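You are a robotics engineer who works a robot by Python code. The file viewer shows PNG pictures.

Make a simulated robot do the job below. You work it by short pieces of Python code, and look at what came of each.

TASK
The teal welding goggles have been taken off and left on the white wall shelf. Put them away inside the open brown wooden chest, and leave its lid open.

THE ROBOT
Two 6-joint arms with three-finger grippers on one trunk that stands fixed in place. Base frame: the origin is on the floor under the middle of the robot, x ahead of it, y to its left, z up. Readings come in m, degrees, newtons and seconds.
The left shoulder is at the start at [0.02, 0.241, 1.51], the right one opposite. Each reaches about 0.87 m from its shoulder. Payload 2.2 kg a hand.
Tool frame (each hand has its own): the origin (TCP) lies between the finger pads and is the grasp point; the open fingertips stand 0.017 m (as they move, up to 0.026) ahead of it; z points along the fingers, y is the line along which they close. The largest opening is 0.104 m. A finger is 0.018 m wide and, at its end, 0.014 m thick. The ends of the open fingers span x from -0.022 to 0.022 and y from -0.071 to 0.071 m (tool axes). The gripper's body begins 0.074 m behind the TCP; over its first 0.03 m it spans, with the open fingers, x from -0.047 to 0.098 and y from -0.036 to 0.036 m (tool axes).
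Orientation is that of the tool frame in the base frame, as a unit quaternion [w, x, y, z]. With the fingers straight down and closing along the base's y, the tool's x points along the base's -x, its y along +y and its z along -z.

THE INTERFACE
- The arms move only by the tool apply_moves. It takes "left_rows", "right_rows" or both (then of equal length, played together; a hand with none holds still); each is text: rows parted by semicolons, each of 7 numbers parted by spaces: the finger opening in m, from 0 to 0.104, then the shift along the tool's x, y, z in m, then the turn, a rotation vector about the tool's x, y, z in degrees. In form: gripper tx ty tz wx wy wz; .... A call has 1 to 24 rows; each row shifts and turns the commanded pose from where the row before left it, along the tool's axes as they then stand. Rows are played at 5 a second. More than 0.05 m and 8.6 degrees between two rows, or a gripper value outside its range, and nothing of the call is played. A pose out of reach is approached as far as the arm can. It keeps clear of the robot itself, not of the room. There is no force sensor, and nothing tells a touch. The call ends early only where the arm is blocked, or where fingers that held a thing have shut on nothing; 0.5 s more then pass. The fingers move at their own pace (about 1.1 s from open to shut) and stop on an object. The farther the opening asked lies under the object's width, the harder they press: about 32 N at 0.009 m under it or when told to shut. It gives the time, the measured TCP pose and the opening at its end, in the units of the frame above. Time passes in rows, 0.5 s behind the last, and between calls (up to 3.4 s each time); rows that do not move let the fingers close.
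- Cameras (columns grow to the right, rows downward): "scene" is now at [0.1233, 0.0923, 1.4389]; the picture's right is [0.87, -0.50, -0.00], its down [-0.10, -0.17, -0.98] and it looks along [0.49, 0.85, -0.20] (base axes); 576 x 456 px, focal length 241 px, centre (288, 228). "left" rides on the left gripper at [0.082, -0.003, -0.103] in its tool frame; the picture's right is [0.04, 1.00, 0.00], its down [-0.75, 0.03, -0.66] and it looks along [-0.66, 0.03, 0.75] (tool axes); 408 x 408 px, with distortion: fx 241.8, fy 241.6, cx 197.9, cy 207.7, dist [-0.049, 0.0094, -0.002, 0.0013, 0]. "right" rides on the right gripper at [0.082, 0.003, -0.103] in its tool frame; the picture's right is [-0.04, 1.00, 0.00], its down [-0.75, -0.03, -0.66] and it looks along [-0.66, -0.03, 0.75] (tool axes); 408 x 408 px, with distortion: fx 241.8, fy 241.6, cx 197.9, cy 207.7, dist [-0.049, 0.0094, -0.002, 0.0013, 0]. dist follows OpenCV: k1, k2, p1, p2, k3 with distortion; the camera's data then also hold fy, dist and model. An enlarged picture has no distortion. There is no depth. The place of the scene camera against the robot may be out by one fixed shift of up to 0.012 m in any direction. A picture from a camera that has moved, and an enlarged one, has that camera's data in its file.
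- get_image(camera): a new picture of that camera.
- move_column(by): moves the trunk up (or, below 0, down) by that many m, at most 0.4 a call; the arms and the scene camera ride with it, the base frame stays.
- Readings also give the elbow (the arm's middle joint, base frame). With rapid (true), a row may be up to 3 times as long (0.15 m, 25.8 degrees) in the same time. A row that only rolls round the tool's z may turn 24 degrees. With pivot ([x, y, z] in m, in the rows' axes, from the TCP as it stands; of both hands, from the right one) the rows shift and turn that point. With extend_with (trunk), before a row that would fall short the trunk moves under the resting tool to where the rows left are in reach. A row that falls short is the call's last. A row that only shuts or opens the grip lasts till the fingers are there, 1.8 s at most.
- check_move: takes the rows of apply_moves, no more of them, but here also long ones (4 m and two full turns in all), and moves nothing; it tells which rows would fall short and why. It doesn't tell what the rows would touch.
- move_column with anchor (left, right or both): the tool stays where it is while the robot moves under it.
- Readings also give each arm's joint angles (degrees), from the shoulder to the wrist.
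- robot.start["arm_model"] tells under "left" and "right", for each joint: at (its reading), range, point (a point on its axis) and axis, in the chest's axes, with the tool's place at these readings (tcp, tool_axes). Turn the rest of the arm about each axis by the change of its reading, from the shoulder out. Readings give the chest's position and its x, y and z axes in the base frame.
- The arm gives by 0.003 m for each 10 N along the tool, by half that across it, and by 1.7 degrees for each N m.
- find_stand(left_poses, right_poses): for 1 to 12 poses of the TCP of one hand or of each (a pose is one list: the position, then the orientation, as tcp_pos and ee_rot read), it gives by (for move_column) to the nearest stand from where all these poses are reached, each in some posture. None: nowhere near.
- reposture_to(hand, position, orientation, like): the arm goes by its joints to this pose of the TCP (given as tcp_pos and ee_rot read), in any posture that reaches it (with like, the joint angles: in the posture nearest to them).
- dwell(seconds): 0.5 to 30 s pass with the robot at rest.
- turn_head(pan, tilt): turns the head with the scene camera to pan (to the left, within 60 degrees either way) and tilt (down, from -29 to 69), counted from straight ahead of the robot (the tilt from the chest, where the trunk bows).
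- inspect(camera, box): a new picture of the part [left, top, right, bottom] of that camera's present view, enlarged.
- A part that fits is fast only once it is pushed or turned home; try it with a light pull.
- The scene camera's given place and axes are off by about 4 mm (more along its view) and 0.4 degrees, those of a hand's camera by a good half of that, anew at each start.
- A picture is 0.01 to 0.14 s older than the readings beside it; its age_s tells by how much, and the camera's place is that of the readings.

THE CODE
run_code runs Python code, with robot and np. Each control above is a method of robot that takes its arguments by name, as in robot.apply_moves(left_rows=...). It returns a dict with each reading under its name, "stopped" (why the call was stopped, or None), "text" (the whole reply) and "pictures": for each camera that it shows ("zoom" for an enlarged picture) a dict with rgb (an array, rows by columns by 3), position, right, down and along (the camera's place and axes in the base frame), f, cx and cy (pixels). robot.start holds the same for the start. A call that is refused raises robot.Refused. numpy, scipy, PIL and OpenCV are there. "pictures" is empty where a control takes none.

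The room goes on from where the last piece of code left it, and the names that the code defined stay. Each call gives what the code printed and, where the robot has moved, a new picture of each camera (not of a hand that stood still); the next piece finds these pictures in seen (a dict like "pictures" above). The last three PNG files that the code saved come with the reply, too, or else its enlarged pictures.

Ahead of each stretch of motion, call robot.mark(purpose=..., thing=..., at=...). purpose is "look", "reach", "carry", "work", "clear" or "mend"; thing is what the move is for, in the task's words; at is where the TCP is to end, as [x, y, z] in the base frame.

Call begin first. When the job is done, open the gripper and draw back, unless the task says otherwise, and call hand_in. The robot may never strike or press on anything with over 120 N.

Request:
begin()

```text
The code runs in /workdir/runs/start0.
time: 0.0
left_tcp_pos: [0.2856, 0.4109, 1.4833]
left_ee_rot: [0.0, 0.001, 1.0, 0.0]
left_opening: 0.104
left_joint angles: [18.8, 118.2, 0.0, 123.8, -56.6, 91.1, -150.6]
left_elbow: [-0.0022, 0.5418, 1.6758]
right_tcp_pos: [0.515, -0.2415, 1.1171]
right_ee_rot: [-0.001, 0.0, 1.0, 0.0]
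right_opening: 0.104
right_joint angles: [29.2, 0.0, 0.0, 85.3, 0.0, -114.5, 0.0]
right_elbow: [0.2132, -0.2387, 1.2255]
trunk travel left (down, up): [-0.702, 0.04]
chest position: [-0.0001, 0.0002, 1.5096]
chest axes: [[1.0, 0.0, -0.0007], [0.0, 1.0, -0.0002], [0.0007, 0.0002, 1.0]]
head pan, tilt: [60.2, 11.6]
at 0 s; pictures: scene, right, left
```

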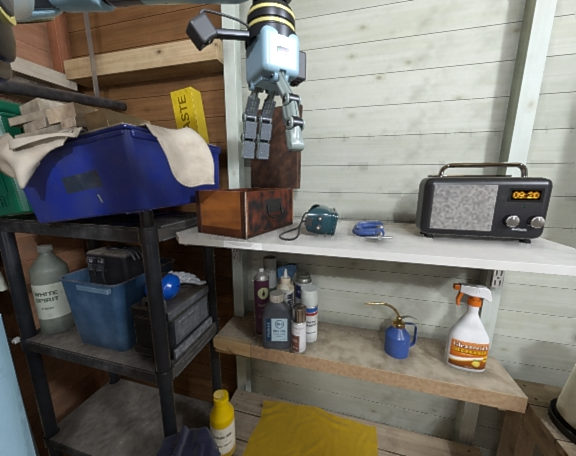

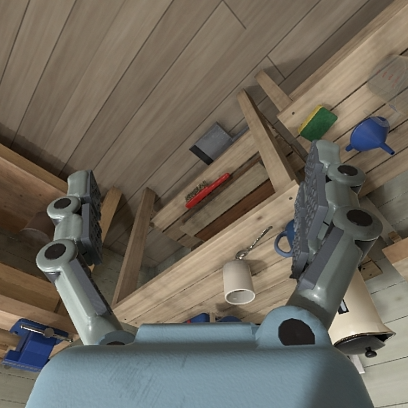

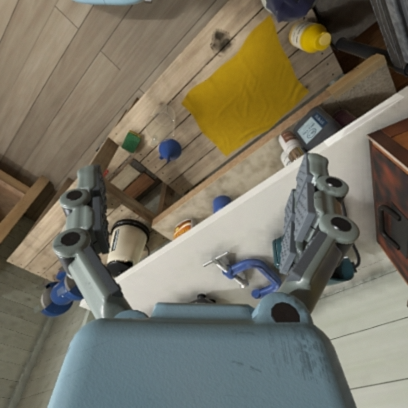

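```python
import numpy as np
from PIL import Image
print(robot.start.keys())
for k,v in robot.start['pictures'].items():
    print(k,{a:b for a,b in v.items() if a!='rgb'})
print(robot.start['arm_model'])
z1=robot.inspect(camera='scene',box=[180,130,400,290])
z2=robot.inspect(camera='scene',box=[265,180,361,256])
z3=robot.inspect(camera='left',box=[240,100,408,320])
for z in (z1,z2,z3):
    print(z['text']); print({a:b for a,b in z['pictures']['zoom'].items() if a!='rgb'}, z['pictures']['zoom']['rgb'].shape)
```

```text
dict_keys(['stopped', 'text', 'time', 'left_tcp_pos', 'left_ee_rot', 'left_opening', 'left_joint angles', 'left_elbow', 'right_tcp_pos', 'right_ee_rot', 'right_opening', 'right_joint angles', 'right_elbow', 'trunk travel left (down, up)', 'chest position', 'chest axes', 'head pan, tilt', 'pictures', 'arm_model'])
scene {'position': array([0.1233, 0.0923, 1.4389]), 'right': array([ 8.674e-01, -4.976e-01, -2.000e-04]), 'down': array([-0.1001, -0.1741, -0.9796]), 'along': array([ 0.4874,  0.8498, -0.2008]), 'f': 240.9, 'cx': 288.0, 'cy': 228.0, 'age_s': 0.071}
right {'position': array([ 0.4341, -0.2395,  1.2196]), 'right': array([4.090e-02, 9.992e-01, 6.000e-04]), 'down': array([ 0.7534, -0.0313,  0.6568]), 'along': array([ 0.6562, -0.0264, -0.754 ]), 'f': 241.8, 'cx': 197.9, 'cy': 207.7, 'fy': 241.6, 'dist': array([-0.049 ,  0.0094, -0.002 ,  0.0013,  0.    ]), 'model': 'radial', 'age_s': 0.092}
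left {'position': array([0.2032, 0.4071, 1.5871]), 'right': array([-4.100e-02,  9.991e-01,  9.000e-04]), 'down': array([0.7551, 0.0303, 0.6549]), 'along': array([ 0.6543,  0.0276, -0.7557]), 'f': 241.8, 'cx': 197.9, 'cy': 207.7, 'fy': 241.6, 'dist': array([-0.049 ,  0.0094, -0.002 ,  0.0013,  0.    ]), 'model': 'radial', 'age_s': 0.086}
{'left': {'at': [18.83, 118.16, 0.0, 123.85, -56.62, 91.1, -150.63], 'range': [[-66.0, 170.0], [-23.0, 147.0], [0.0, 0.0], [2.0, 144.0], [-164.0, 164.0], [-115.0, 115.0], [-172.0, 172.0]], 'point': [[0.0196, 0.17, 0.0003], [0.0196, 0.241, 0.0003], [0.0039, 0.3317, 0.0463], [-0.004, 0.5435, 0.1635], [0.0965, 0.516, 0.1822], [0.2841, 0.4102, 0.1864], [0.2842, 0.4103, 0.1314]], 'axis': [[0.0, -1.0, -0.0002], [0.9464, 0.0, 0.3231], [0.0, 0.0, 0.0], [0.2848, 0.4721, -0.8343], [-0.8709, 0.491, -0.0194], [0.4911, 0.8711, 0.0011], [-0.0008, -0.0008, 1.0]], 'slides': [False, False, False, False, False, False, False], 'tcp': [0.2843, 0.4104, -0.0258], 'tool_axes': [[-1.0, 0.0007, -0.0008], [0.0007, 1.0, 0.0008], [0.0008, 0.0008, -1.0]]}, 'right': {'at': [29.2, 0.0, 0.0, 85.32, 0.0, -114.5, 0.0], 'range': [[-66.0, 170.0], [-23.0, 147.0], [0.0, 0.0], [2.0, 144.0], [-164.0, 164.0], [-115.0, 115.0], [-172.0, 172.0]], 'point': [[0.0196, -0.1704, 0.0002], [0.0196, -0.2414, 0.0002], [0.0698, -0.2414, -0.0896], [0.2136, -0.2414, -0.2845], [0.3185, -0.2414, -0.27], [0.5145, -0.2414, -0.1805], [0.5145, -0.2414, -0.2355]], 'axis': [[0.0, -1.0, -0.0002], [-0.8728, 0.0001, -0.4882], [0.0, 0.0, 0.0], [0.0, -1.0, -0.0001], [0.9096, -0.0001, 0.4154], [0.0, -1.0, -0.0001], [0.0008, 0.0001, -1.0]], 'slides': [False, False, False, False, False, False, False], 'tcp': [0.5146, -0.2414, -0.3927], 'tool_axes': [[-1.0, 0.0001, -0.0008], [0.0001, 1.0, 0.0001], [0.0008, 0.0001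, -1.0]]}}
2.62 times; it has an f, cx and cy of its own
{'position': array([0.1233, 0.0923, 1.4389]), 'right': array([ 8.674e-01, -4.976e-01, -2.000e-04]), 'down': array([-0.1001, -0.1741, -0.9796]), 'along': array([ 0.4874,  0.8498, -0.2008]), 'f': 630.8, 'cx': 282.8, 'cy': 275.1, 'age_s': 0.071} (456, 576, 3)
6.00 times; it has an f, cx and cy of its own
{'position': array([0.1233, 0.0923, 1.4389]), 'right': array([ 8.674e-01, -4.976e-01, -2.000e-04]), 'down': array([-0.1001, -0.1741, -0.9796]), 'along': array([ 0.4874,  0.8498, -0.2008]), 'f': 1445.5, 'cx': 138.0, 'cy': 288.0, 'age_s': 0.071} (456, 576, 3)
1.78 times; it has an f, cx and cy of its own
{'position': array([0.2032, 0.4071, 1.5871]), 'right': array([-4.100e-02,  9.991e-01,  9.000e-04]), 'down': array([0.7551, 0.0303, 0.6549]), 'along': array([ 0.6543,  0.0276, -0.7557]), 'f': 430.8, 'cx': 9.7, 'cy': 198.2, 'age_s': 0.086} (408, 408, 3)
at 0 s; pictures: 002_zoom.png, 003_zoom.png, 004_zoom.png
```

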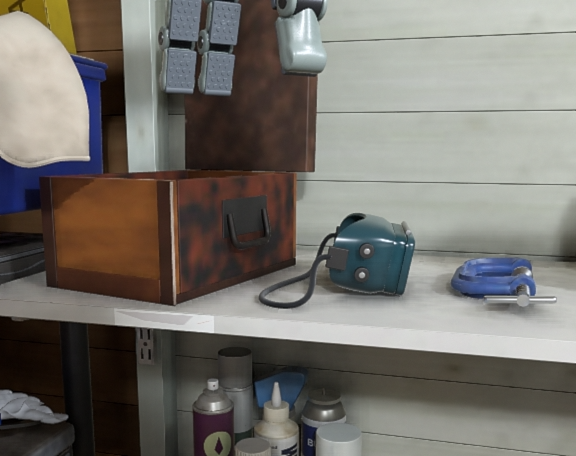

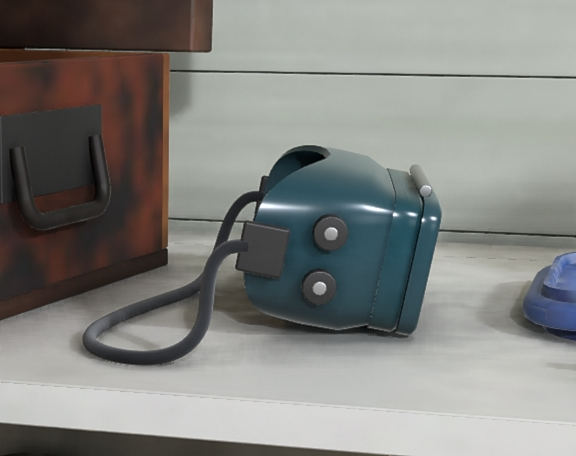

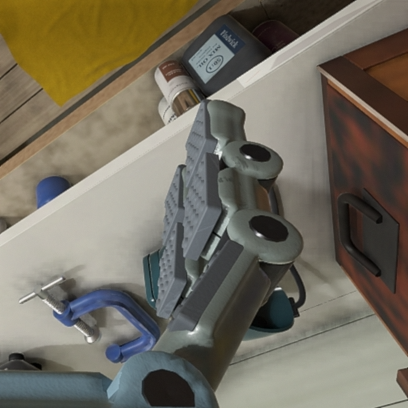

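```python
import cv2
from scipy.spatial.transform import Rotation as Rot
def ray(p,u,v):
    if 'dist' in p and p['dist'] is not None:
        K=np.array([[p['f'],0,p['cx']],[0,p.get('fy',p['f']),p['cy']],[0,0,1.]])
        x,y=cv2.undistortPoints(np.array([[[u,v]]],float),K,np.array(p['dist']))[0,0]
    else:
        x=(u-p['cx'])/p['f']; y=(v-p['cy'])/p['f']
    d=x*np.array(p['right'])+y*np.array(p['down'])+np.array(p['along'])
    return np.array(p['position']),d/np.linalg.norm(d)
def tri(*obs):
    A=np.zeros((3,3));b=np.zeros(3);R=[ray(*o) for o in obs]
    for o,d in R:
        M=np.eye(3)-np.outer(d,d);A+=M;b+=M@o
    X=np.linalg.solve(A,b)
    return X.round(4),[round(float(np.linalg.norm(np.cross(X-o,d))),4) for o,d in R]
def onz(p,u,v,z):
    o,d=ray(p,u,v);return (o+d*(z-o[2])/d[2]).round(4)
def proj(p,X):
    d=np.array(X)-p['position'];x=d@p['right']/(d@p['along']);y=d@p['down']/(d@p['along'])
    if 'dist' in p and p['dist'] is not None:
        k1,k2,p1,p2,k3=p['dist'];r2=x*x+y*y;s=1+k1*r2+k2*r2*r2
        x,y=x*s+2*p1*x*y+p2*(r2+2*x*x),y*s+p1*(r2+2*y*y)+2*p2*x*y
    return np.array([p['cx']+p['f']*x,p['cy']+p.get('fy',p['f'])*y])
def zoom(cam,box): return robot.inspect(camera=cam,box=box)['pictures']['zoom']
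Z1,Z2,Z3=[z['pictures']['zoom'] for z in (z1,z2,z3)]
S0=robot.start['pictures']['scene'];L0=robot.start['pictures']['left']
print('chest top corner',tri((Z1,176,181),(Z3,319,67)))
print('chest bottom corner',tri((Z1,175,305),(Z3,336,260)))
print('clamp handle ends',tri((Z1,556,299),(Z3,20,301)),tri((Z1,485,299),(Z3,63,279)))
Z4=zoom('left',[320,90,408,178]);Z5=zoom('left',[290,200,408,318]);Z6=zoom('scene',[190,165,310,260])
```

```text
chest top corner (array([0.2819, 0.5399, 1.4127]), [0.0067, 0.0067])
chest bottom corner (array([0.3761, 0.6515, 1.3374]), [0.0696, 0.0696])
clamp handle ends (array([0.5907, 0.4341, 1.309 ]), [0.0005, 0.0005]) (array([0.5535, 0.4773, 1.3055]), [0.0012, 0.0012])
at 0 s; pictures: 005_zoom.png, 006_zoom.png, 007_zoom.png
```

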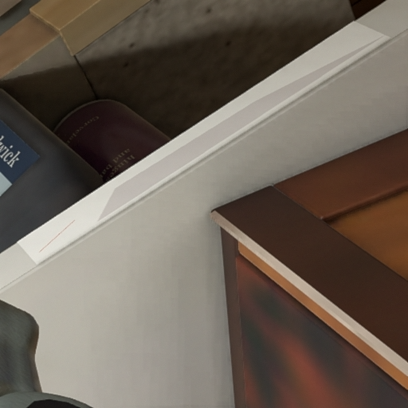

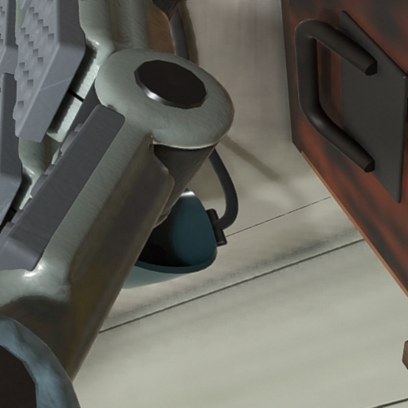

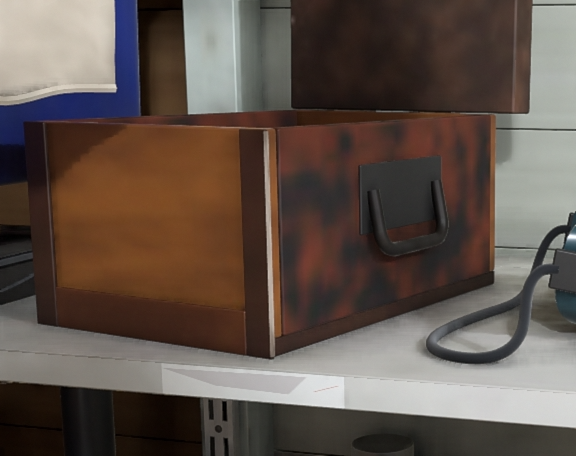

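```python
print('near bottom',tri((Z6,274,358),(Z4,211,212)))
print('far bottom',tri((Z6,494,283),(Z5,293,143)))
print('tape top R',tri((Z6,344,376),(Z4,37,264)), 'tape top L',tri((Z6,162,364),(Z4,390,38)))
print('tape bot R',tri((Z6,344,408),(Z4,17,241)), 'tape bot L',tri((Z6,162,393),(Z4,356,21)))
print('handle', tri((Z6,372,192),(Z5,372,68)), tri((Z6,436,182),(Z5,370,165)))
Z7=zoom('scene',[200,60,340,200]);Z8=zoom('scene',[100,0,400,240]);Z9=zoom('left',[255,215,325,295])
```

```text
near bottom (array([0.321 , 0.6308, 1.295 ]), [0.0026, 0.0026])
far bottom (array([0.5255, 0.7569, 1.2943]), [0.0023, 0.0023])
tape top R (array([0.3401, 0.5874, 1.2934]), [0.0026, 0.0026]) tape top L (array([0.2721, 0.6561, 1.2923]), [0.0035, 0.0035])
tape bot R (array([0.3401, 0.5878, 1.2773]), [0.0027, 0.0027]) tape bot L (array([0.2717, 0.6568, 1.2771]), [0.0037, 0.0037])
handle (array([0.396 , 0.6718, 1.3713]), [0.0028, 0.0028]) (array([0.4535, 0.7061, 1.3709]), [0.0019, 0.0019])
at 0 s; pictures: 008_zoom.png, 009_zoom.png, 010_zoom.png
```

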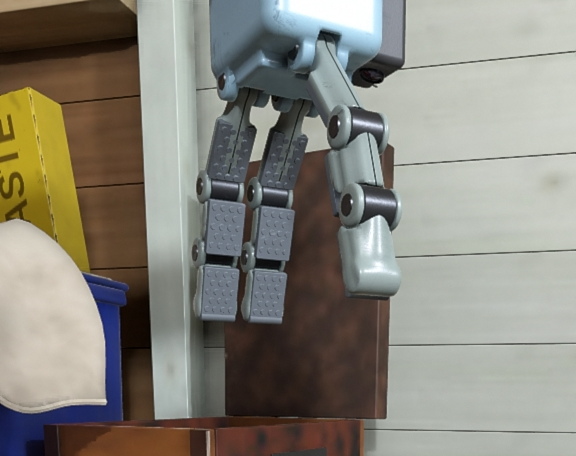

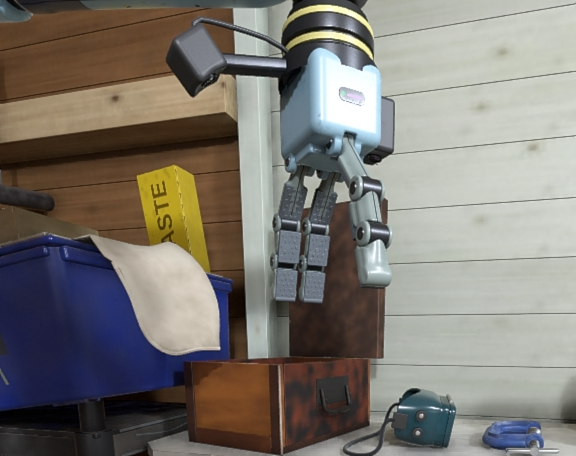

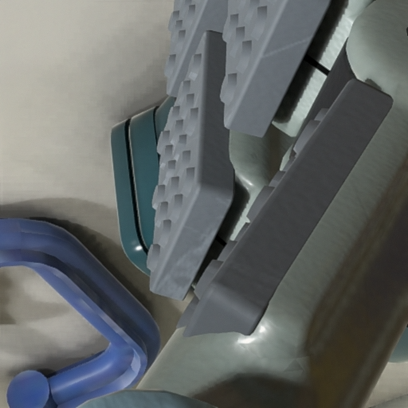

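```python
zs=1.294
for n,(u,v) in dict(nearR=(274,358),nearL=(38,323),farR=(494,283)).items(): print(n,onz(Z6,u,v,zs))
print('L cam',onz(Z4,211,212,zs),onz(Z5,293,143,zs))
def height(p,u,v,xy):
    o,d=ray(p,u,v);t=((np.array(xy[:2])-o[:2])@d[:2])/(d[:2]@d[:2]);return (o+t*d).round(4)
print('top near',height(Z6,270,128,onz(Z6,274,358,zs)),'top far',height(Z6,495,114,onz(Z6,494,283,zs)),'top nearL',height(Z6,24,122,onz(Z6,38,323,zs)))
print('lid top',height(Z7,393,146,[.55,.77]),'lid bot',height(Z7,386,418,[.55,.77]))
for n,(u,v,z) in dict(strapA=(90,340,zs+.004),strapB=(150,359,zs+.004),strapC=(190,345,zs+.006),strapD=(190,290,zs+.004),botfront=(405,336,zs),bot=(335,330,zs)).items(): print(n,onz(Z2,u,v,z))
print('wall/shelf',onz(Z5,100,332,zs),onz(Z5,363,240,zs),onz(Z5,230,235,zs),onz(Z5,330,197,zs),onz(Z2,500,245,zs))
print('far buckle',tri((Z2,264,185),(Z5,219,238)))
print('far strap',tri((Z2,247,198),(Z5,231,213)))
for u,v in [(113,127),(125,250),(148,275)]:
    print([onz(Z9,u,v,z) for z in (1.30,1.33,1.36)])
Za=zoom('scene',[295,195,345,241])
```

```text
nearR [0.3193 0.6336 1.294 ]
nearL [0.2304 0.7782 1.294 ]
farR [0.5216 0.7545 1.294 ]
L cam [0.3241 0.6311 1.294 ] [0.5288 0.7575 1.294 ]
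top near [0.3212 0.6329 1.4091] top far [0.5218 0.7544 1.4075] top nearL [0.2312 0.7781 1.4082]
lid top [0.5591 0.7641 1.6606] lid bot [0.5557 0.7664 1.4077]
strapA [0.3949 0.6057 1.298 ]
strapB [0.4005 0.5662 1.298 ]
strapC [0.4219 0.5709 1.3   ]
strapD [0.4847 0.6719 1.298 ]
botfront [0.5234 0.5593 1.294 ]
bot [0.5042 0.5833 1.294 ]
wall/shelf [0.7436 0.7282 1.294 ] [0.62   0.8539 1.294 ] [0.618  0.7651 1.294 ] [0.5766 0.8068 1.294 ] [0.7204 0.7086 1.294 ]
far buckle (array([0.5492, 0.7008, 1.3425]), [0.0021, 0.0021])
far strap (array([0.5403, 0.7061, 1.3347]), [0.0001, 0.0001])
[array([0.5238, 0.5544, 1.3   ]), array([0.4903, 0.539 , 1.33  ]), array([0.4568, 0.5236, 1.36  ])]
[array([0.5964, 0.5771, 1.3   ]), array([0.5553, 0.5593, 1.33  ]), array([0.5142, 0.5416, 1.36  ])]
[array([0.6129, 0.5907, 1.3   ]), array([0.5701, 0.5715, 1.33  ]), array([0.5272, 0.5523, 1.36  ])]
at 0 s; pictures: 011_zoom.png
```

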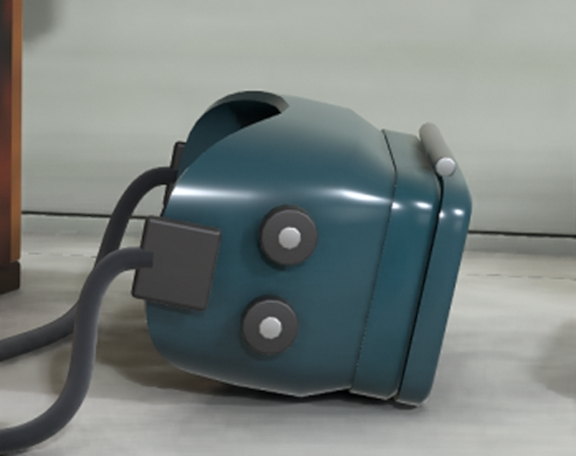

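```python
h=height(Za,447,166,[.53,.568]);print(h,onz(Za,429,131,h[2]))
print('near buckle',onz(Za,148,258,1.340),onz(Za,148,258,1.336))
def Rtool(yaw,tilt=0,roll=0):
    # fingers down, camera on the robot's side; tilt>0 points the fingers away from the robot
    R0=np.diag([-1.,1,-1])
    return Rot.from_euler('z',yaw,degrees=True).as_matrix()@Rot.from_euler('x',roll,degrees=True).as_matrix()@Rot.from_euler('y',-tilt,degrees=True).as_matrix()@R0
def quat(R):
    q=Rot.from_matrix(R).as_quat();return [q[3],q[0],q[1],q[2]]
def Rq(q): return Rot.from_quat([q[1],q[2],q[3],q[0]]).as_matrix()
def mkrows(p,R,g,way,step=.04,ang=7.5):
    rows=[];p=np.array(p,float)
    for w in way:
        p1,R1,g1=np.array(w[0],float),w[1],w[2]
        rv=Rot.from_matrix(R.T@R1).as_rotvec()
        n=w[3] if len(w)>3 else int(max(1,np.ceil(np.linalg.norm(p1-p)/step),np.ceil(np.degrees(np.linalg.norm(rv))/ang)))
        dp=(p1-p)/n
        for i in range(n):
            t=R.T@dp;rows.append([g+(g1-g)*(i+1)/n,*t,*np.degrees(rv/n)]);R=R@Rot.from_rotvec(rv/n).as_matrix()
        p=p1;g=g1
    return '; '.join(' '.join(f'{x:.5f}' for x in r) for r in rows)
P=np.array(robot.start['left_tcp_pos']);RR=Rq(robot.start['left_ee_rot']);G=.104
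for tilt in (0,10,15,20):
    for nm,p,yaw in (('grasp',[.535,.61,1.34],53),('over',[.379,.767,1.56],31.5),('over2',[.379,.767,1.62],31.5),('in',[.379,.767,1.35],31.5)):
        r=robot.find_stand(left_poses=[[*p,*quat(Rtool(yaw,tilt))]])
        print(tilt,nm,r['text'])
print(robot.check_move(left_rows=mkrows(P,RR,G,[([.47,.535,1.47],Rtool(53,10),.104),([.535,.61,1.34],Rtool(53,10),.104)]))['text'])
```

```text
[0.5354 0.5633 1.3556] [0.5813 0.6241 1.3556]
near buckle [0.4414 0.5613 1.34  ] [0.4542 0.5803 1.336 ]
0 grasp by: None
0 over by: None
0 over2 by: None
0 in by: None
10 grasp by: 0.0
10 over by: None
10 over2 by: None
10 in by: 0.0
15 grasp by: 0.0
15 over by: None
15 over2 by: None
15 in by: 0.0
20 grasp by: 0.0
20 over by: 0.0
20 over2 by: None
20 in by: -0.1
every row is in reach
at 0 s; pictures: scene
```

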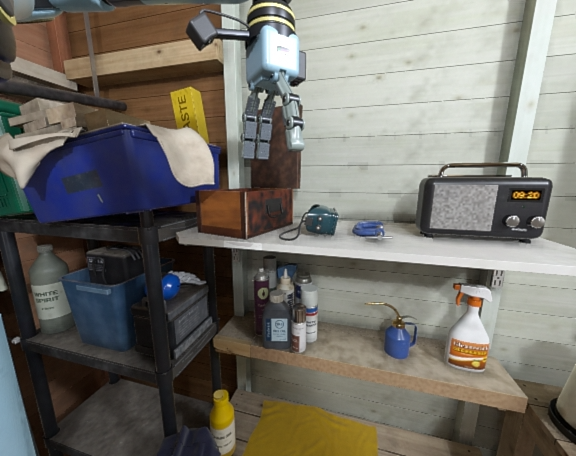

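```python
from scipy.optimize import least_squares
M=robot.start['arm_model']['left']
def fk(q,chest=np.array([0,0,1.5096]),allp=False):
    T=np.eye(4);pts=[]
    for i in range(7):
        a=np.array(M['axis'][i]);pt=np.array(M['point'][i])
        pts.append(T[:3,:3]@pt+T[:3,3]+chest)
        if np.linalg.norm(a)<.5: continue
        Ri=Rot.from_rotvec(a/np.linalg.norm(a)*np.radians(q[i]-M['at'][i])).as_matrix()
        Ti=np.eye(4);Ti[:3,:3]=Ri;Ti[:3,3]=pt-Ri@pt;T=T@Ti
    p=T[:3,:3]@np.array(M['tcp'])+T[:3,3]+chest;R=T[:3,:3]@np.array(M['tool_axes']).T
    return (p,R,pts) if allp else (p,R)
idx=[0,1,3,4,5,6];rg=np.array(M['range'])[idx]
def ik(p,R,q0,chest=np.array([0,0,1.5096])):
    def f(x):
        q=np.zeros(7);q[idx]=x;pp,Rr=fk(q,chest)
        return np.r_[pp-p,0.3*Rot.from_matrix(Rr@R.T).as_rotvec()]
    s=least_squares(f,np.clip(np.array(q0)[idx],rg[:,0]+.1,rg[:,1]-.1),bounds=(rg[:,0],rg[:,1]))
    q=np.zeros(7);q[idx]=s.x;return q,np.linalg.norm(s.fun)
q0=np.array(robot.start['left_joint angles'])
np.set_printoptions(suppress=True,precision=4,linewidth=160)
for tilt in (10,15,20,25,30):
    q=q0
    for nm,p,yaw in (('pre',[.47,.535,1.47],53),('grasp',[.535,.61,1.34],53),('up',[.50,.59,1.55],53),('over',[.379,.767,1.52],31.5),('over2',[.379,.767,1.60],31.5),('in',[.379,.767,1.35],31.5)):
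        qq,e=ik(np.array(p),Rtool(yaw,tilt),q)
        if e<1e-3:q=qq
        print(tilt,nm,qq.round(0),round(e,4),'elbow',fk(qq,allp=True)[2][3].round(3))
```

```text
10 pre [ -20.  139.    0.   84.  -48.   68. -128.] 0.0 elbow [0.139 0.465 1.743]
10 grasp [ -49.  140.    0.   61.  -34.   57. -144.] 0.0 elbow [0.238 0.463 1.657]
10 up [ -30.  144.    0.   56.  -36.   81. -146.] 0.0 elbow [0.183 0.442 1.737]
10 over [  -6.  117.    0.   60.  -67.   85. -172.] 0.0371 elbow [0.066 0.547 1.662]
10 over2 [  -6.  124.    0.   56.  -62.   89. -172.] 0.0585 elbow [0.069 0.525 1.698]
10 in [ -13.  104.    0.   64.  -74.   73. -172.] 0.0131 elbow [0.067 0.575 1.582]
15 pre [ -18.  139.    0.   89.  -54.   64. -123.] 0.0 elbow [0.128 0.467 1.746]
15 grasp [ -46.  139.    0.   67.  -43.   51. -137.] 0.0 elbow [0.226 0.467 1.668]
15 up [ -25.  144.    0.   63.  -42.   75. -141.] 0.0 elbow [0.165 0.445 1.746]
15 over [  -2.  115.    0.   62.  -70.   83. -172.] 0.0258 elbow [0.056 0.552 1.653]
15 over2 [  -3.  123.    0.   58.  -64.   86. -172.] 0.047 elbow [0.059 0.53  1.693]
15 in [  -5.   98.    0.   66.  -83.   74. -172.] 0.0015 elbow [0.054 0.581 1.557]
20 pre [ -16.  138.    0.   94.  -61.   61. -117.] 0.0 elbow [0.118 0.47  1.748]
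20 grasp [ -43.  138.    0.   73.  -52.   46. -129.] 0.0 elbow [0.215 0.471 1.675]
20 up [ -22.  143.    0.   70.  -48.   70. -136.] 0.0 elbow [0.149 0.448 1.753]
20 over [   2.  112.    0.   64.  -74.   81. -172.] 0.0147 elbow [0.045 0.559 1.641]
20 over2 [   0.  121.    0.   60.  -67.   83. -172.] 0.0357 elbow [0.048 0.535 1.687]
20 in [   8.   90.    0.   67.  -96.   78. -171.] 0.0099 elbow [0.05  0.584 1.514]
25 pre [ -14.  138.    0.   98.  -69.   59. -111.] 0.0 elbow [0.11  0.473 1.748]
25 grasp [ -41.  137.    0.   79.  -63.   42. -119.] 0.0 elbow [0.206 0.475 1.68 ]
25 up [ -19.  142.    0.   76.  -55.   66. -131.] 0.0 elbow [0.135 0.452 1.757]
25 over [   8.  109.    0.   66.  -80.   80. -172.] 0.0042 elbow [0.035 0.566 1.623]
25 over2 [   4.  119.    0.   62.  -70.   80. -172.] 0.0246 elbow [0.038 0.541 1.678]
25 in [   7.   90.    0.   67.  -96.   74. -171.] 0.0247 elbow [0.05  0.584 1.514]
30 pre [ -12.  137.    0.  102.  -77.   58. -104.] 0.0 elbow [0.103 0.475 1.748]
30 grasp [ -39.  136.    0.   83.  -76.   40. -109.] 0.0 elbow [0.199 0.479 1.683]
30 up [ -16.  141.    0.   81.  -62.   62. -125.] 0.0 elbow [0.123 0.455 1.759]
30 over [  19.  101.    0.   70.  -91.   82. -170.] 0.0 elbow [0.026 0.577 1.584]
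30 over2 [   8.  116.    0.   64.  -74.   78. -172.] 0.0139 elbow [0.028 0.548 1.666]
30 in [   6.   90.    0.   68.  -97.   70. -170.] 0.0393 elbow [0.05  0.584 1.513]
at 0 s; pictures: none, as the robot has not moved
```

```python
qs=np.array([-10,125,0,60,-60,75,-160.])
for cz in (1.5096,1.549):
  for yaw in (31.5,40,50):
    for tilt,roll in ((15,0),(15,8),(20,0),(20,8),(25,0),(25,8)):
        out=[]
        for z in (1.35,1.42,1.50,1.56,1.62):
            qq,e=ik(np.array([.385,.755,z]),Rtool(yaw,tilt,roll),qs,np.array([0,0,cz]))
            out.append(f'{e:.3f}/{qq[3]:.0f}/{qq[6]:.0f}')
        print(cz,yaw,tilt,roll,out)
rng=np.random.default_rng(0)
for nm,p,R in (('grasp',[.535,.61,1.34],Rtool(53,20)),('over',[.385,.755,1.55],Rtool(31.5,20)),('in',[.385,.755,1.35],Rtool(31.5,20))):
    S=set()
    for i in range(40):
        q=np.zeros(7);q[idx]=rng.uniform(rg[:,0],rg[:,1]);qq,e=ik(np.array(p),R,q)
        if e<1e-3:S.add(tuple(qq.round(0).astype(int).tolist()))
    print(nm,S)
```

```text
1.5096 31.5 15 0 ['0.000/68/-170', '0.002/65/-172', '0.016/63/-172', '0.030/60/-172', '0.048/56/-172']
1.5096 31.5 15 8 ['0.000/72/-165', '0.000/68/-168', '0.007/63/-172', '0.022/61/-172', '0.041/58/-172']
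1.5096 31.5 20 0 ['0.010/70/-169', '0.000/70/-169', '0.004/64/-172', '0.019/62/-172', '0.036/58/-172']
1.5096 31.5 20 8 ['0.007/75/-165', '0.000/74/-165', '0.000/67/-171', '0.012/63/-172', '0.030/60/-172']
1.5096 31.5 25 0 ['0.025/70/-168', '0.013/71/-169', '0.000/69/-170', '0.008/64/-172', '0.025/60/-172']
1.5096 31.5 25 8 ['0.022/75/-164', '0.010/76/-167', '0.000/73/-167', '0.001/66/-172', '0.020/63/-172']
1.5096 40 15 0 ['0.000/69/-160', '0.000/65/-163', '0.000/57/-169', '0.007/50/-172', '0.025/46/-172']
1.5096 40 15 8 ['0.000/71/-156', '0.000/68/-160', '0.000/60/-166', '0.002/51/-172', '0.021/48/-172']
1.5096 40 20 0 ['0.008/72/-158', '0.000/72/-159', '0.000/64/-164', '0.000/55/-170', '0.013/49/-172']
1.5096 40 20 8 ['0.001/77/-155', '0.000/74/-156', '0.000/67/-161', '0.000/58/-168', '0.009/50/-172']
1.5096 40 25 0 ['0.023/73/-157', '0.011/74/-158', '0.000/71/-159', '0.000/63/-165', '0.001/51/-172']
1.5096 40 25 8 ['0.015/78/-153', '0.004/78/-157', '0.000/73/-158', '0.000/65/-163', '0.000/54/-171']
1.5096 50 15 0 ['0.000/69/-149', '0.000/66/-152', '0.000/57/-158', '0.000/47/-164', '0.004/31/-172']
1.5096 50 15 8 ['0.000/70/-146', '0.000/67/-150', '0.000/58/-157', '0.000/48/-163', '0.003/32/-172']
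1.5096 50 20 0 ['0.005/74/-146', '0.000/72/-147', '0.000/65/-152', '0.000/56/-159', '0.000/42/-167']
1.5096 50 20 8 ['0.000/76/-141', '0.000/73/-145', '0.000/66/-151', '0.000/57/-158', '0.000/43/-166']
1.5096 50 25 0 ['0.017/75/-144', '0.006/76/-146', '0.000/72/-148', '0.000/64/-153', '0.000/52/-161']
1.5096 50 25 8 ['0.006/80/-141', '0.000/79/-142', '0.000/72/-147', '0.000/65/-153', '0.000/53/-161']
1.549 31.5 15 0 ['0.000/68/-170', '0.000/67/-171', '0.008/64/-172', '0.020/62/-172', '0.036/59/-172']
1.549 31.5 15 8 ['0.000/72/-164', '0.000/71/-166', '0.000/65/-171', '0.012/63/-172', '0.028/60/-172']
1.549 31.5 20 0 ['0.012/70/-168', '0.006/70/-169', '0.000/67/-171', '0.009/64/-172', '0.024/61/-172']
1.549 31.5 20 8 ['0.009/75/-163', '0.003/75/-166', '0.000/71/-167', '0.001/65/-172', '0.018/62/-172']
1.549 31.5 25 0 ['0.026/70/-168', '0.021/70/-168', '0.001/72/-169', '0.000/66/-171', '0.013/63/-172']
1.549 31.5 25 8 ['0.023/75/-162', '0.018/76/-165', '0.000/77/-166', '0.000/71/-169', '0.007/65/-172']
1.549 40 15 0 ['0.000/69/-159', '0.000/68/-161', '0.000/62/-166', '0.000/54/-171', '0.013/49/-172']
1.549 40 15 8 ['0.000/72/-155', '0.000/70/-157', '0.000/64/-163', '0.000/57/-168', '0.008/50/-172']
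1.549 40 20 0 ['0.010/72/-157', '0.004/72/-159', '0.000/68/-161', '0.000/61/-166', '0.001/51/-172']
1.549 40 20 8 ['0.003/76/-153', '0.000/76/-154', '0.000/71/-158', '0.000/64/-163', '0.000/54/-170']
1.549 40 25 0 ['0.024/73/-155', '0.019/73/-157', '0.000/74/-158', '0.000/68/-161', '0.000/59/-167']
1.549 40 25 8 ['0.017/78/-151', '0.012/78/-155', '0.000/77/-156', '0.000/71/-159', '0.000/62/-166']
1.549 50 15 0 ['0.000/70/-148', '0.000/68/-150', '0.000/62/-155', '0.000/54/-160', '0.000/42/-167']
1.549 50 15 8 ['0.000/71/-145', '0.000/69/-148', '0.000/63/-153', '0.000/55/-159', '0.000/43/-166']
1.549 50 20 0 ['0.006/74/-145', '0.001/74/-147', '0.000/69/-149', '0.000/62/-154', '0.000/52/-161']
1.549 50 20 8 ['0.000/76/-140', '0.000/75/-143', '0.000/70/-148', '0.000/63/-153', '0.000/53/-161']
1.549 50 25 0 ['0.019/75/-142', '0.014/76/-145', '0.000/75/-146', '0.000/69/-149', '0.000/60/-156']
1.549 50 25 8 ['0.007/80/-139', '0.003/80/-143', '0.000/76/-144', '0.000/70/-149', '0.000/61/-155']
grasp {(-43, 138, 0, 73, 128, -46, 51), (-43, 138, 0, 73, -52, 46, -129), (50, 42, 0, 73, 19, -111, 33)}
over {(-7, 120, 0, 55, 118, -81, 1)}
in set()
at 0 s; pictures: none, as the robot has not moved
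```

```python
def go(way,check=True,**kw):
    global P,RR,G,last
    rows=mkrows(P,RR,G,way,**kw)
    if check:
        c=robot.check_move(left_rows=rows)['text']
        if 'every row is in reach' not in c: print('NOT MOVED',c);return None
    last=robot.apply_moves(left_rows=rows)
    P,RR,G=np.array(way[-1][0],float),way[-1][1],way[-1][2]
    print(last['text']);print('stopped',last['stopped'],'err',np.array(last['left_tcp_pos'])-P,np.degrees(Rot.from_matrix(Rq(last['left_ee_rot'])@RR.T).as_rotvec()))
    return last
robot.mark(purpose='reach',thing='teal welding goggles',at=[.495,.562,1.46])
go([([.495,.562,1.46],Rtool(53,15),.104)])
```

```text
time: 2.2
left_tcp_pos: [0.4946, 0.5613, 1.4594]
left_ee_rot: [0.118, -0.443, 0.887, 0.059]
left_opening: 0.104
left_joint angles: [-24.3, 139.4, 0.0, 80.7, -50.6, 63.0, -128.7]
left_elbow: [0.155, 0.4647, 1.7347]
right_tcp_pos: [0.5145, -0.2414, 1.118]
right_ee_rot: [-0.001, 0.0, 1.0, 0.0]
right_opening: 0.104
right_joint angles: [29.2, 0.0, 0.0, 85.4, -0.1, -114.6, 0.0]
right_elbow: [0.2132, -0.2387, 1.2255]
left joints allow a turn about the tool's z of: [40.0, -300.0]
trunk travel left (down, up): [-0.702, 0.04]
chest position: [0.0003, 0.0004, 1.5095]
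chest axes: [[1.0, 0.0, -0.0002], [0.0, 1.0, -0.0001], [0.0002, 0.0001, 1.0]]
head pan, tilt: [60.2, 11.6]
stopped None err [-0.0004 -0.0007 -0.0006] [ 0.131  -0.0901  0.0793]
at 2 s; pictures: scene, left
```

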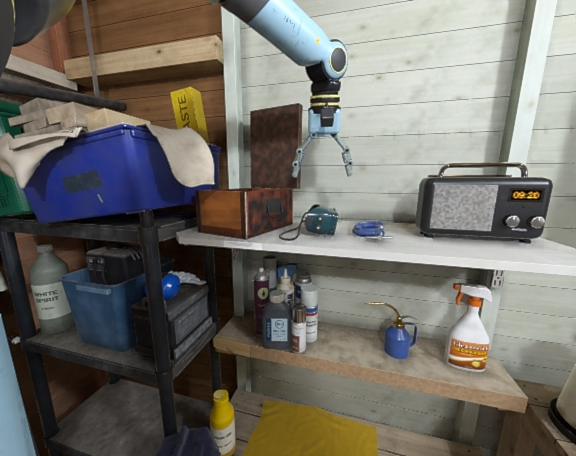

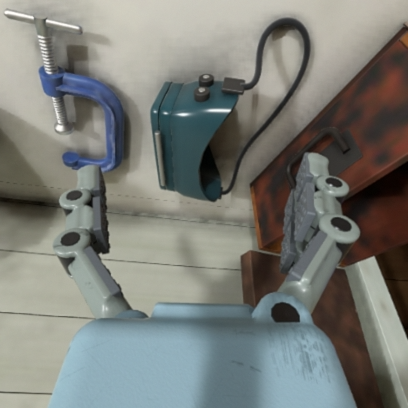

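```python
L1=seen['left'];S1=seen['scene']
Zb=zoom('left',[130,65,270,205]);Zc=zoom('left',[130,5,330,205]);Zd=zoom('scene',[240,90,400,250])
```

```text
at 2 s; pictures: 033_zoom.png, 034_zoom.png, 035_zoom.png
```

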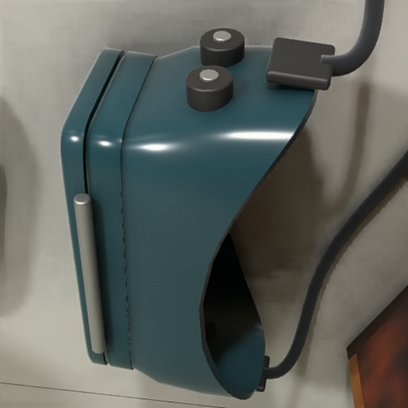

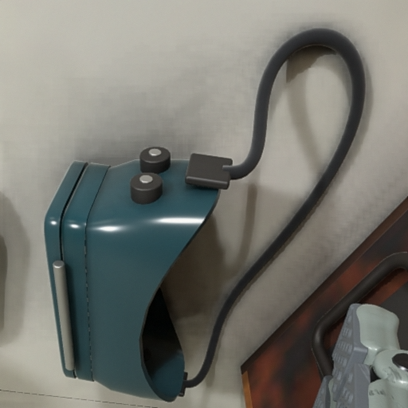

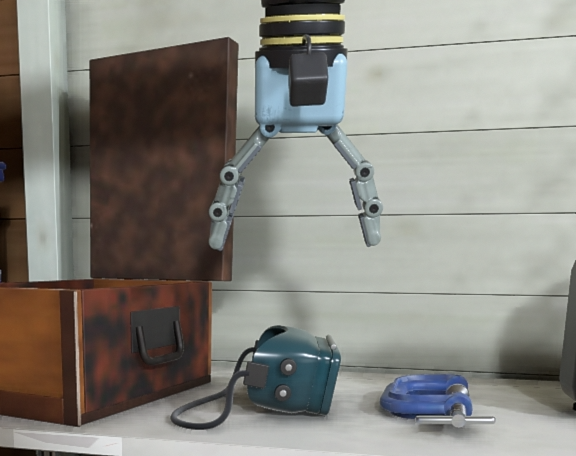

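```python
pts={}
for n,a,b in (('hinge near',(447,166),(81,199)),('hinge far',(429,131),(98,347)),('vent up',(289,238),(209,74)),('vent low',(270,327),(222,35)),('strap near',(148,258),(326,64)),('strap far',(170,177),(266,373)),('rim mid',(290,105),(204,290)),('front bottom',(420,402),(108,50))):
    pts[n]=tri((Za,*a),(Zb,*b));print(n,pts[n])
d=pts['hinge far'][0]-pts['hinge near'][0];print(np.degrees(np.arctan2(d[1],d[0])))
hn=onz(Zb,81,199,1.358);hf=onz(Zb,98,347,1.358);d=hf-hn;print(hn,hf,np.degrees(np.arctan2(d[1],d[0])))
print('chest far bottom',onz(Zc,241,369,zs),tri((Zc,241,369),(Z5,293,143)),tri((Zc,241,369),(Z6,494,283)))
a=d/np.linalg.norm(d);b=np.array([-a[1],a[0],0]);O=(hn+hf)/2
loc=lambda X:np.array([(X-O)@a,(X-O)@b,X[2]])
for n in pts: print(n,loc(pts[n][0]))
for u,v in [(262,100),(285,50),(320,37),(352,60),(357,110),(320,190),(270,250),(228,305)]:
    print('strap',loc(onz(Zc,u,v,1.299)))
for u,v in [(250,200),(225,235),(208,275),(201,320),(207,355)]:
    print('rim',loc(onz(Zb,u,v,1.368)))
print('clamp',loc(onz(L1,125,130,1.305)))
```

```text
hinge near (array([0.5494, 0.5754, 1.3536]), [0.0026, 0.0026])
hinge far (array([0.5947, 0.6351, 1.354 ]), [0.0029, 0.0029])
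vent up (array([0.4957, 0.5719, 1.3386]), [0.0033, 0.0033])
vent low (array([0.4927, 0.5747, 1.3152]), [0.0034, 0.0034])
strap near (array([0.4667, 0.5926, 1.3323]), [0.0035, 0.0035])
strap far (array([0.5595, 0.7168, 1.3317]), [0.0039, 0.0039])
rim mid (array([0.5329, 0.6226, 1.3658]), [0.0026, 0.0026])
front bottom (array([0.5354, 0.5656, 1.2926]), [0.003, 0.003])
52.80899246029572
[0.5488 0.5716 1.358 ] [0.5937 0.6301 1.358 ] 52.49299084399956
chest far bottom [0.5385 0.7653 1.294 ] (array([0.5421, 0.7735, 1.2839]), [0.0025, 0.0025]) (array([0.5388, 0.7762, 1.2877]), [0.0037, 0.0037])
hinge near [-0.0335  0.0018  1.3536]
hinge far [0.0414 0.0023 1.354 ]
vent up [-0.069   0.0423  1.3386]
vent low [-0.0686  0.0464  1.3152]
strap near [-0.0702  0.0779  1.3323]
strap far [0.0848 0.0799 1.3317]
rim mid [-0.0061  0.0437  1.3658]
front bottom [-0.0498  0.007   1.2926]
strap [-0.0859  0.0907  1.299 ]
strap [-0.1052  0.0953  1.299 ]
strap [-0.1103  0.1084  1.299 ]
strap [-0.1031  0.1249  1.299 ]
strap [-0.084   0.1353  1.299 ]
strap [-0.0449  0.1324  1.299 ]
strap [-0.0064  0.1164  1.299 ]
strap [0.0382 0.1004 1.299 ]
rim [-0.0474  0.0527  1.368 ]
rim [-0.0335  0.0462  1.368 ]
rim [-0.0158  0.0418  1.368 ]
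rim [0.007  0.0406 1.368 ]
rim [0.027 0.044 1.368]
clamp [ 0.0043 -0.0474  1.305 ]
at 2 s; pictures: none, as the robot has not moved
```

```python
Pm=np.array(last['left_tcp_pos']);Rm=Rq(last['left_ee_rot'])
for t in ([0,.06,.017],[0,-.06,.017],[.013,.06,.017],[.082,-.003,-.103]): print(t,proj(Zd,Pm+Rm@np.array(t)))
Ze=zoom('left',[0,0,140,180]);Zf=zoom('left',[235,100,408,273])
print('far strap',tri((Zb,266,373),(Z5,220,226)))
print('clamp',tri((L1,6,12),(Z3,63,279)),tri((L1,82,30),(Z3,63,279)),tri((L1,6,12),(Z3,20,301)))
Image.fromarray(Z3['rgb']).resize((816,816)).save('a.png');Image.fromarray(Ze['rgb']).resize((816,816)).save('b.png');Image.fromarray(Zf['rgb']).resize((816,816)).save('c.png')
```

```text
[0, 0.06, 0.017] [232.2212 248.0844]
[0, -0.06, 0.017] [375.0184 248.0191]
[0.013, 0.06, 0.017] [231.089  252.1033]
[0.082, -0.003, -0.103] [316.1496 101.8924]
far strap (array([0.5646, 0.7173, 1.3268]), [0.0013, 0.0013])
clamp (array([0.5726, 0.4602, 1.3144]), [0.0252, 0.0252]) (array([0.5694, 0.4821, 1.2933]), [0.0023, 0.0023]) (array([0.6101, 0.4367, 1.2939]), [0.001, 0.001])
at 2 s; pictures: a.png, b.png, c.png
```

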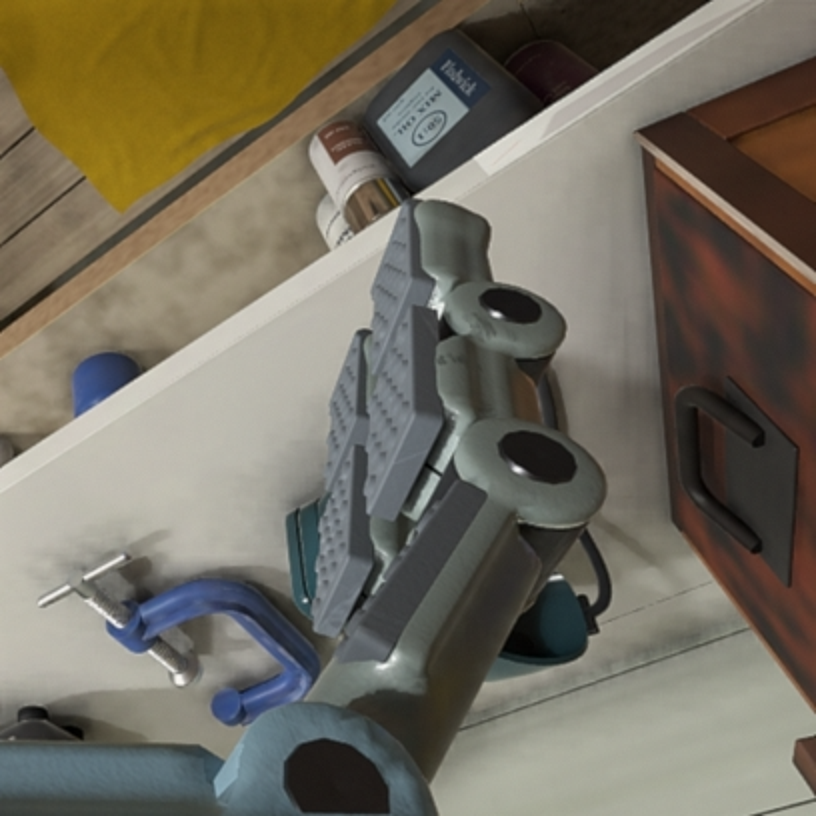

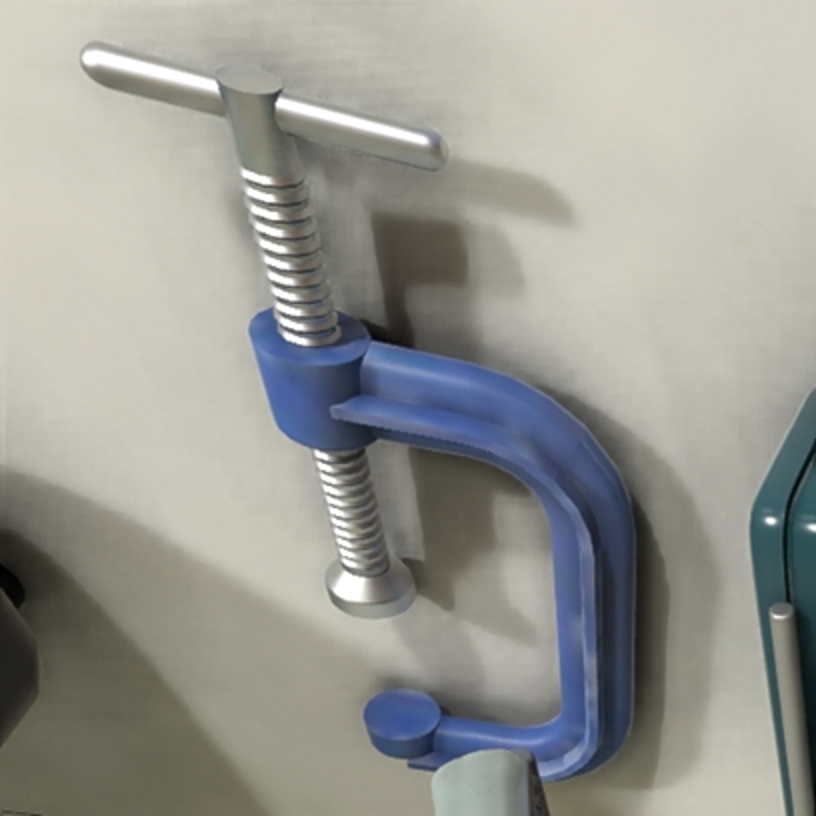

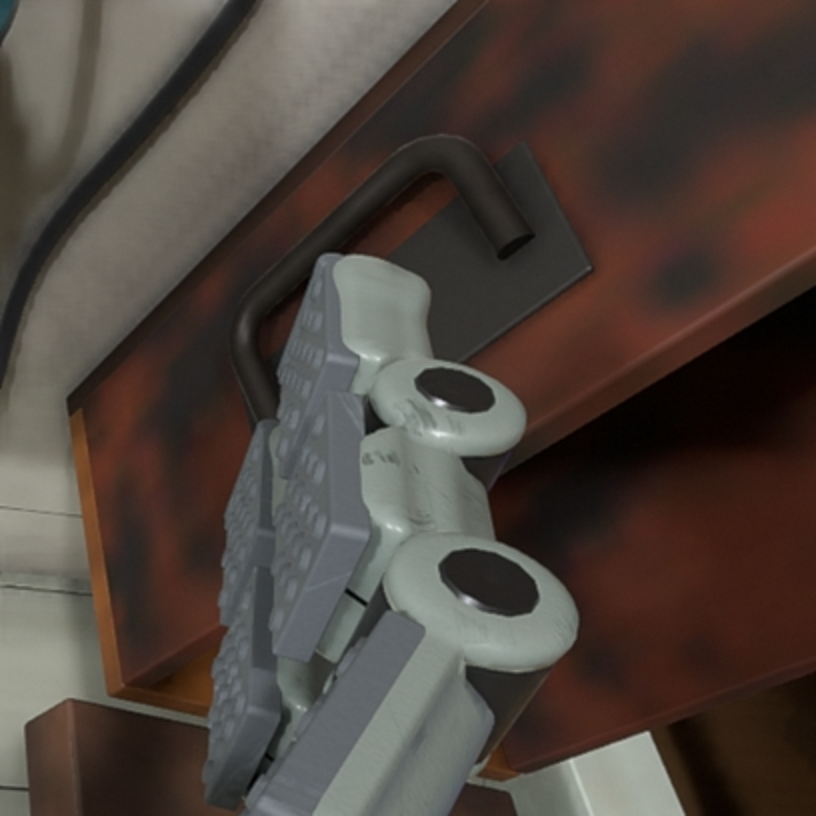

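```python
obs={
'clampA':[('s',Z1,555,299),('h',Z3,20.5,301.5),('h',Ze,45,29)],
'clampB':[('s',Z1,486,299),('h',Z3,63.5,278.5),('h',Ze,219,76)],
'clampPad':[('h',Z3,113.5,351.5),('h',Ze,201,357)],
'farbot':[('s',Z6,494,283),('h',Z5,293,143),('h',Zf,33.5,200)],
'nearbot':[('s',Z6,274,358),('h',Z4,211,212)],
'plateTN':[('s',Z6,360,165),('h',Z3,398.5,223.5),('h',Zf,296,134)],
'plateBN':[('s',Z6,361,235),('h',Z5,343,11),('h',Zf,262,71.5)],
'plateTF':[('s',Z6,441,155),('h',Z5,401,200)],
'hdlN':[('s',Z6,372,191),('h',Z5,372,68),('h',Zf,258,123)],
'fartop':[('s',Z6,495,114),('h',Zf,54,347)],
'lidbot':[('s',Z6,529,113),('h',Zf,13,361)],
'tapeR':[('s',Z6,344,376),('h',Z4,37,264)],'tapeL':[('s',Z6,162,364),('h',Z4,390,38)],
'hinge near':[('s',Za,447,166),('h',Zb,81,199)],'hinge far':[('s',Za,429,131),('h',Zb,98,347)],
'vent up':[('s',Za,289,238),('h',Zb,209,74)],'vent low':[('s',Za,270,327),('h',Zb,222,35)],
'strap near':[('s',Za,148,258),('h',Zb,326,64)],'strap far':[('s',Za,170,177),('h',Zb,266,373),('h',Z5,220,226)],
'rim mid':[('s',Za,290,105),('h',Zb,204,290)],'front bottom':[('s',Za,420,402),('h',Zb,108,50)]}
def corr(p,k,x):
    o=x[:6] if k=='s' else x[6:12]
    C=np.array([p['right'],p['down'],p['along']]).T
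    C2=C@Rot.from_rotvec(o[3:]).as_matrix()
    q=dict(p);q['position']=p['position']+C@o[:3];q['right'],q['down'],q['along']=C2.T;return q
names=list(obs)
x0=np.r_[np.zeros(12),np.concatenate([tri(*[o[1:] for o in obs[n]])[0] for n in names])]
def res(x):
    r=[x[:3]/.008,x[3:6]/.007,x[6:9]/.0025,x[9:12]/.004]
    for i,n in enumerate(names):
        for k,p,u,v in obs[n]: r.append((proj(corr(p,k,x),x[12+3*i:15+3*i])-[u,v])/p['f']/.002)
    return np.concatenate(r)
s=least_squares(res,x0,loss='soft_l1',x_scale=.01);XC=s.x[:12];print(XC,s.cost)
W={n:s.x[12+3*i:15+3*i] for i,n in enumerate(names)}
for n in W:print(n,W[n])
for t in ([0,.06,.017],[0,-.06,.017]): print(t,proj(corr(Zd,'s',XC),Pm+Rm@np.array(t)))
```

```text
[ 0.0024  0.0055  0.0016  0.001   0.0019 -0.0011  0.0019 -0.0006 -0.003  -0.0003  0.0026  0.0005] 5.10237028512981
clampA [0.6007 0.4383 1.3024]
clampB [0.5643 0.4831 1.2973]
clampPad [0.7139 0.5661 1.2958]
farbot [0.5381 0.7741 1.2853]
nearbot [0.3256 0.6415 1.2862]
plateTN [0.3958 0.6845 1.3785]
plateBN [0.396  0.6848 1.3398]
plateTF [0.4707 0.7306 1.3785]
hdlN [0.4052 0.6868 1.3642]
fartop [0.5375 0.7722 1.4014]
lidbot [0.5675 0.7773 1.4016]
tapeR [0.3452 0.5963 1.2848]
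tapeL [0.2754 0.6672 1.2838]
hinge near [0.5521 0.5767 1.3481]
hinge far [0.5994 0.6388 1.3482]
vent up [0.4965 0.5718 1.3338]
vent low [0.4931 0.5743 1.3105]
strap near [0.4666 0.5923 1.3281]
strap far [0.5617 0.7194 1.3277]
rim mid [0.5349 0.6251 1.3608]
front bottom [0.5367 0.5653 1.2875]
[0, 0.06, 0.017] [228.3104 242.0337]
[0, -0.06, 0.017] [371.332  242.0192]
at 2 s; pictures: none, as the robot has not moved
```

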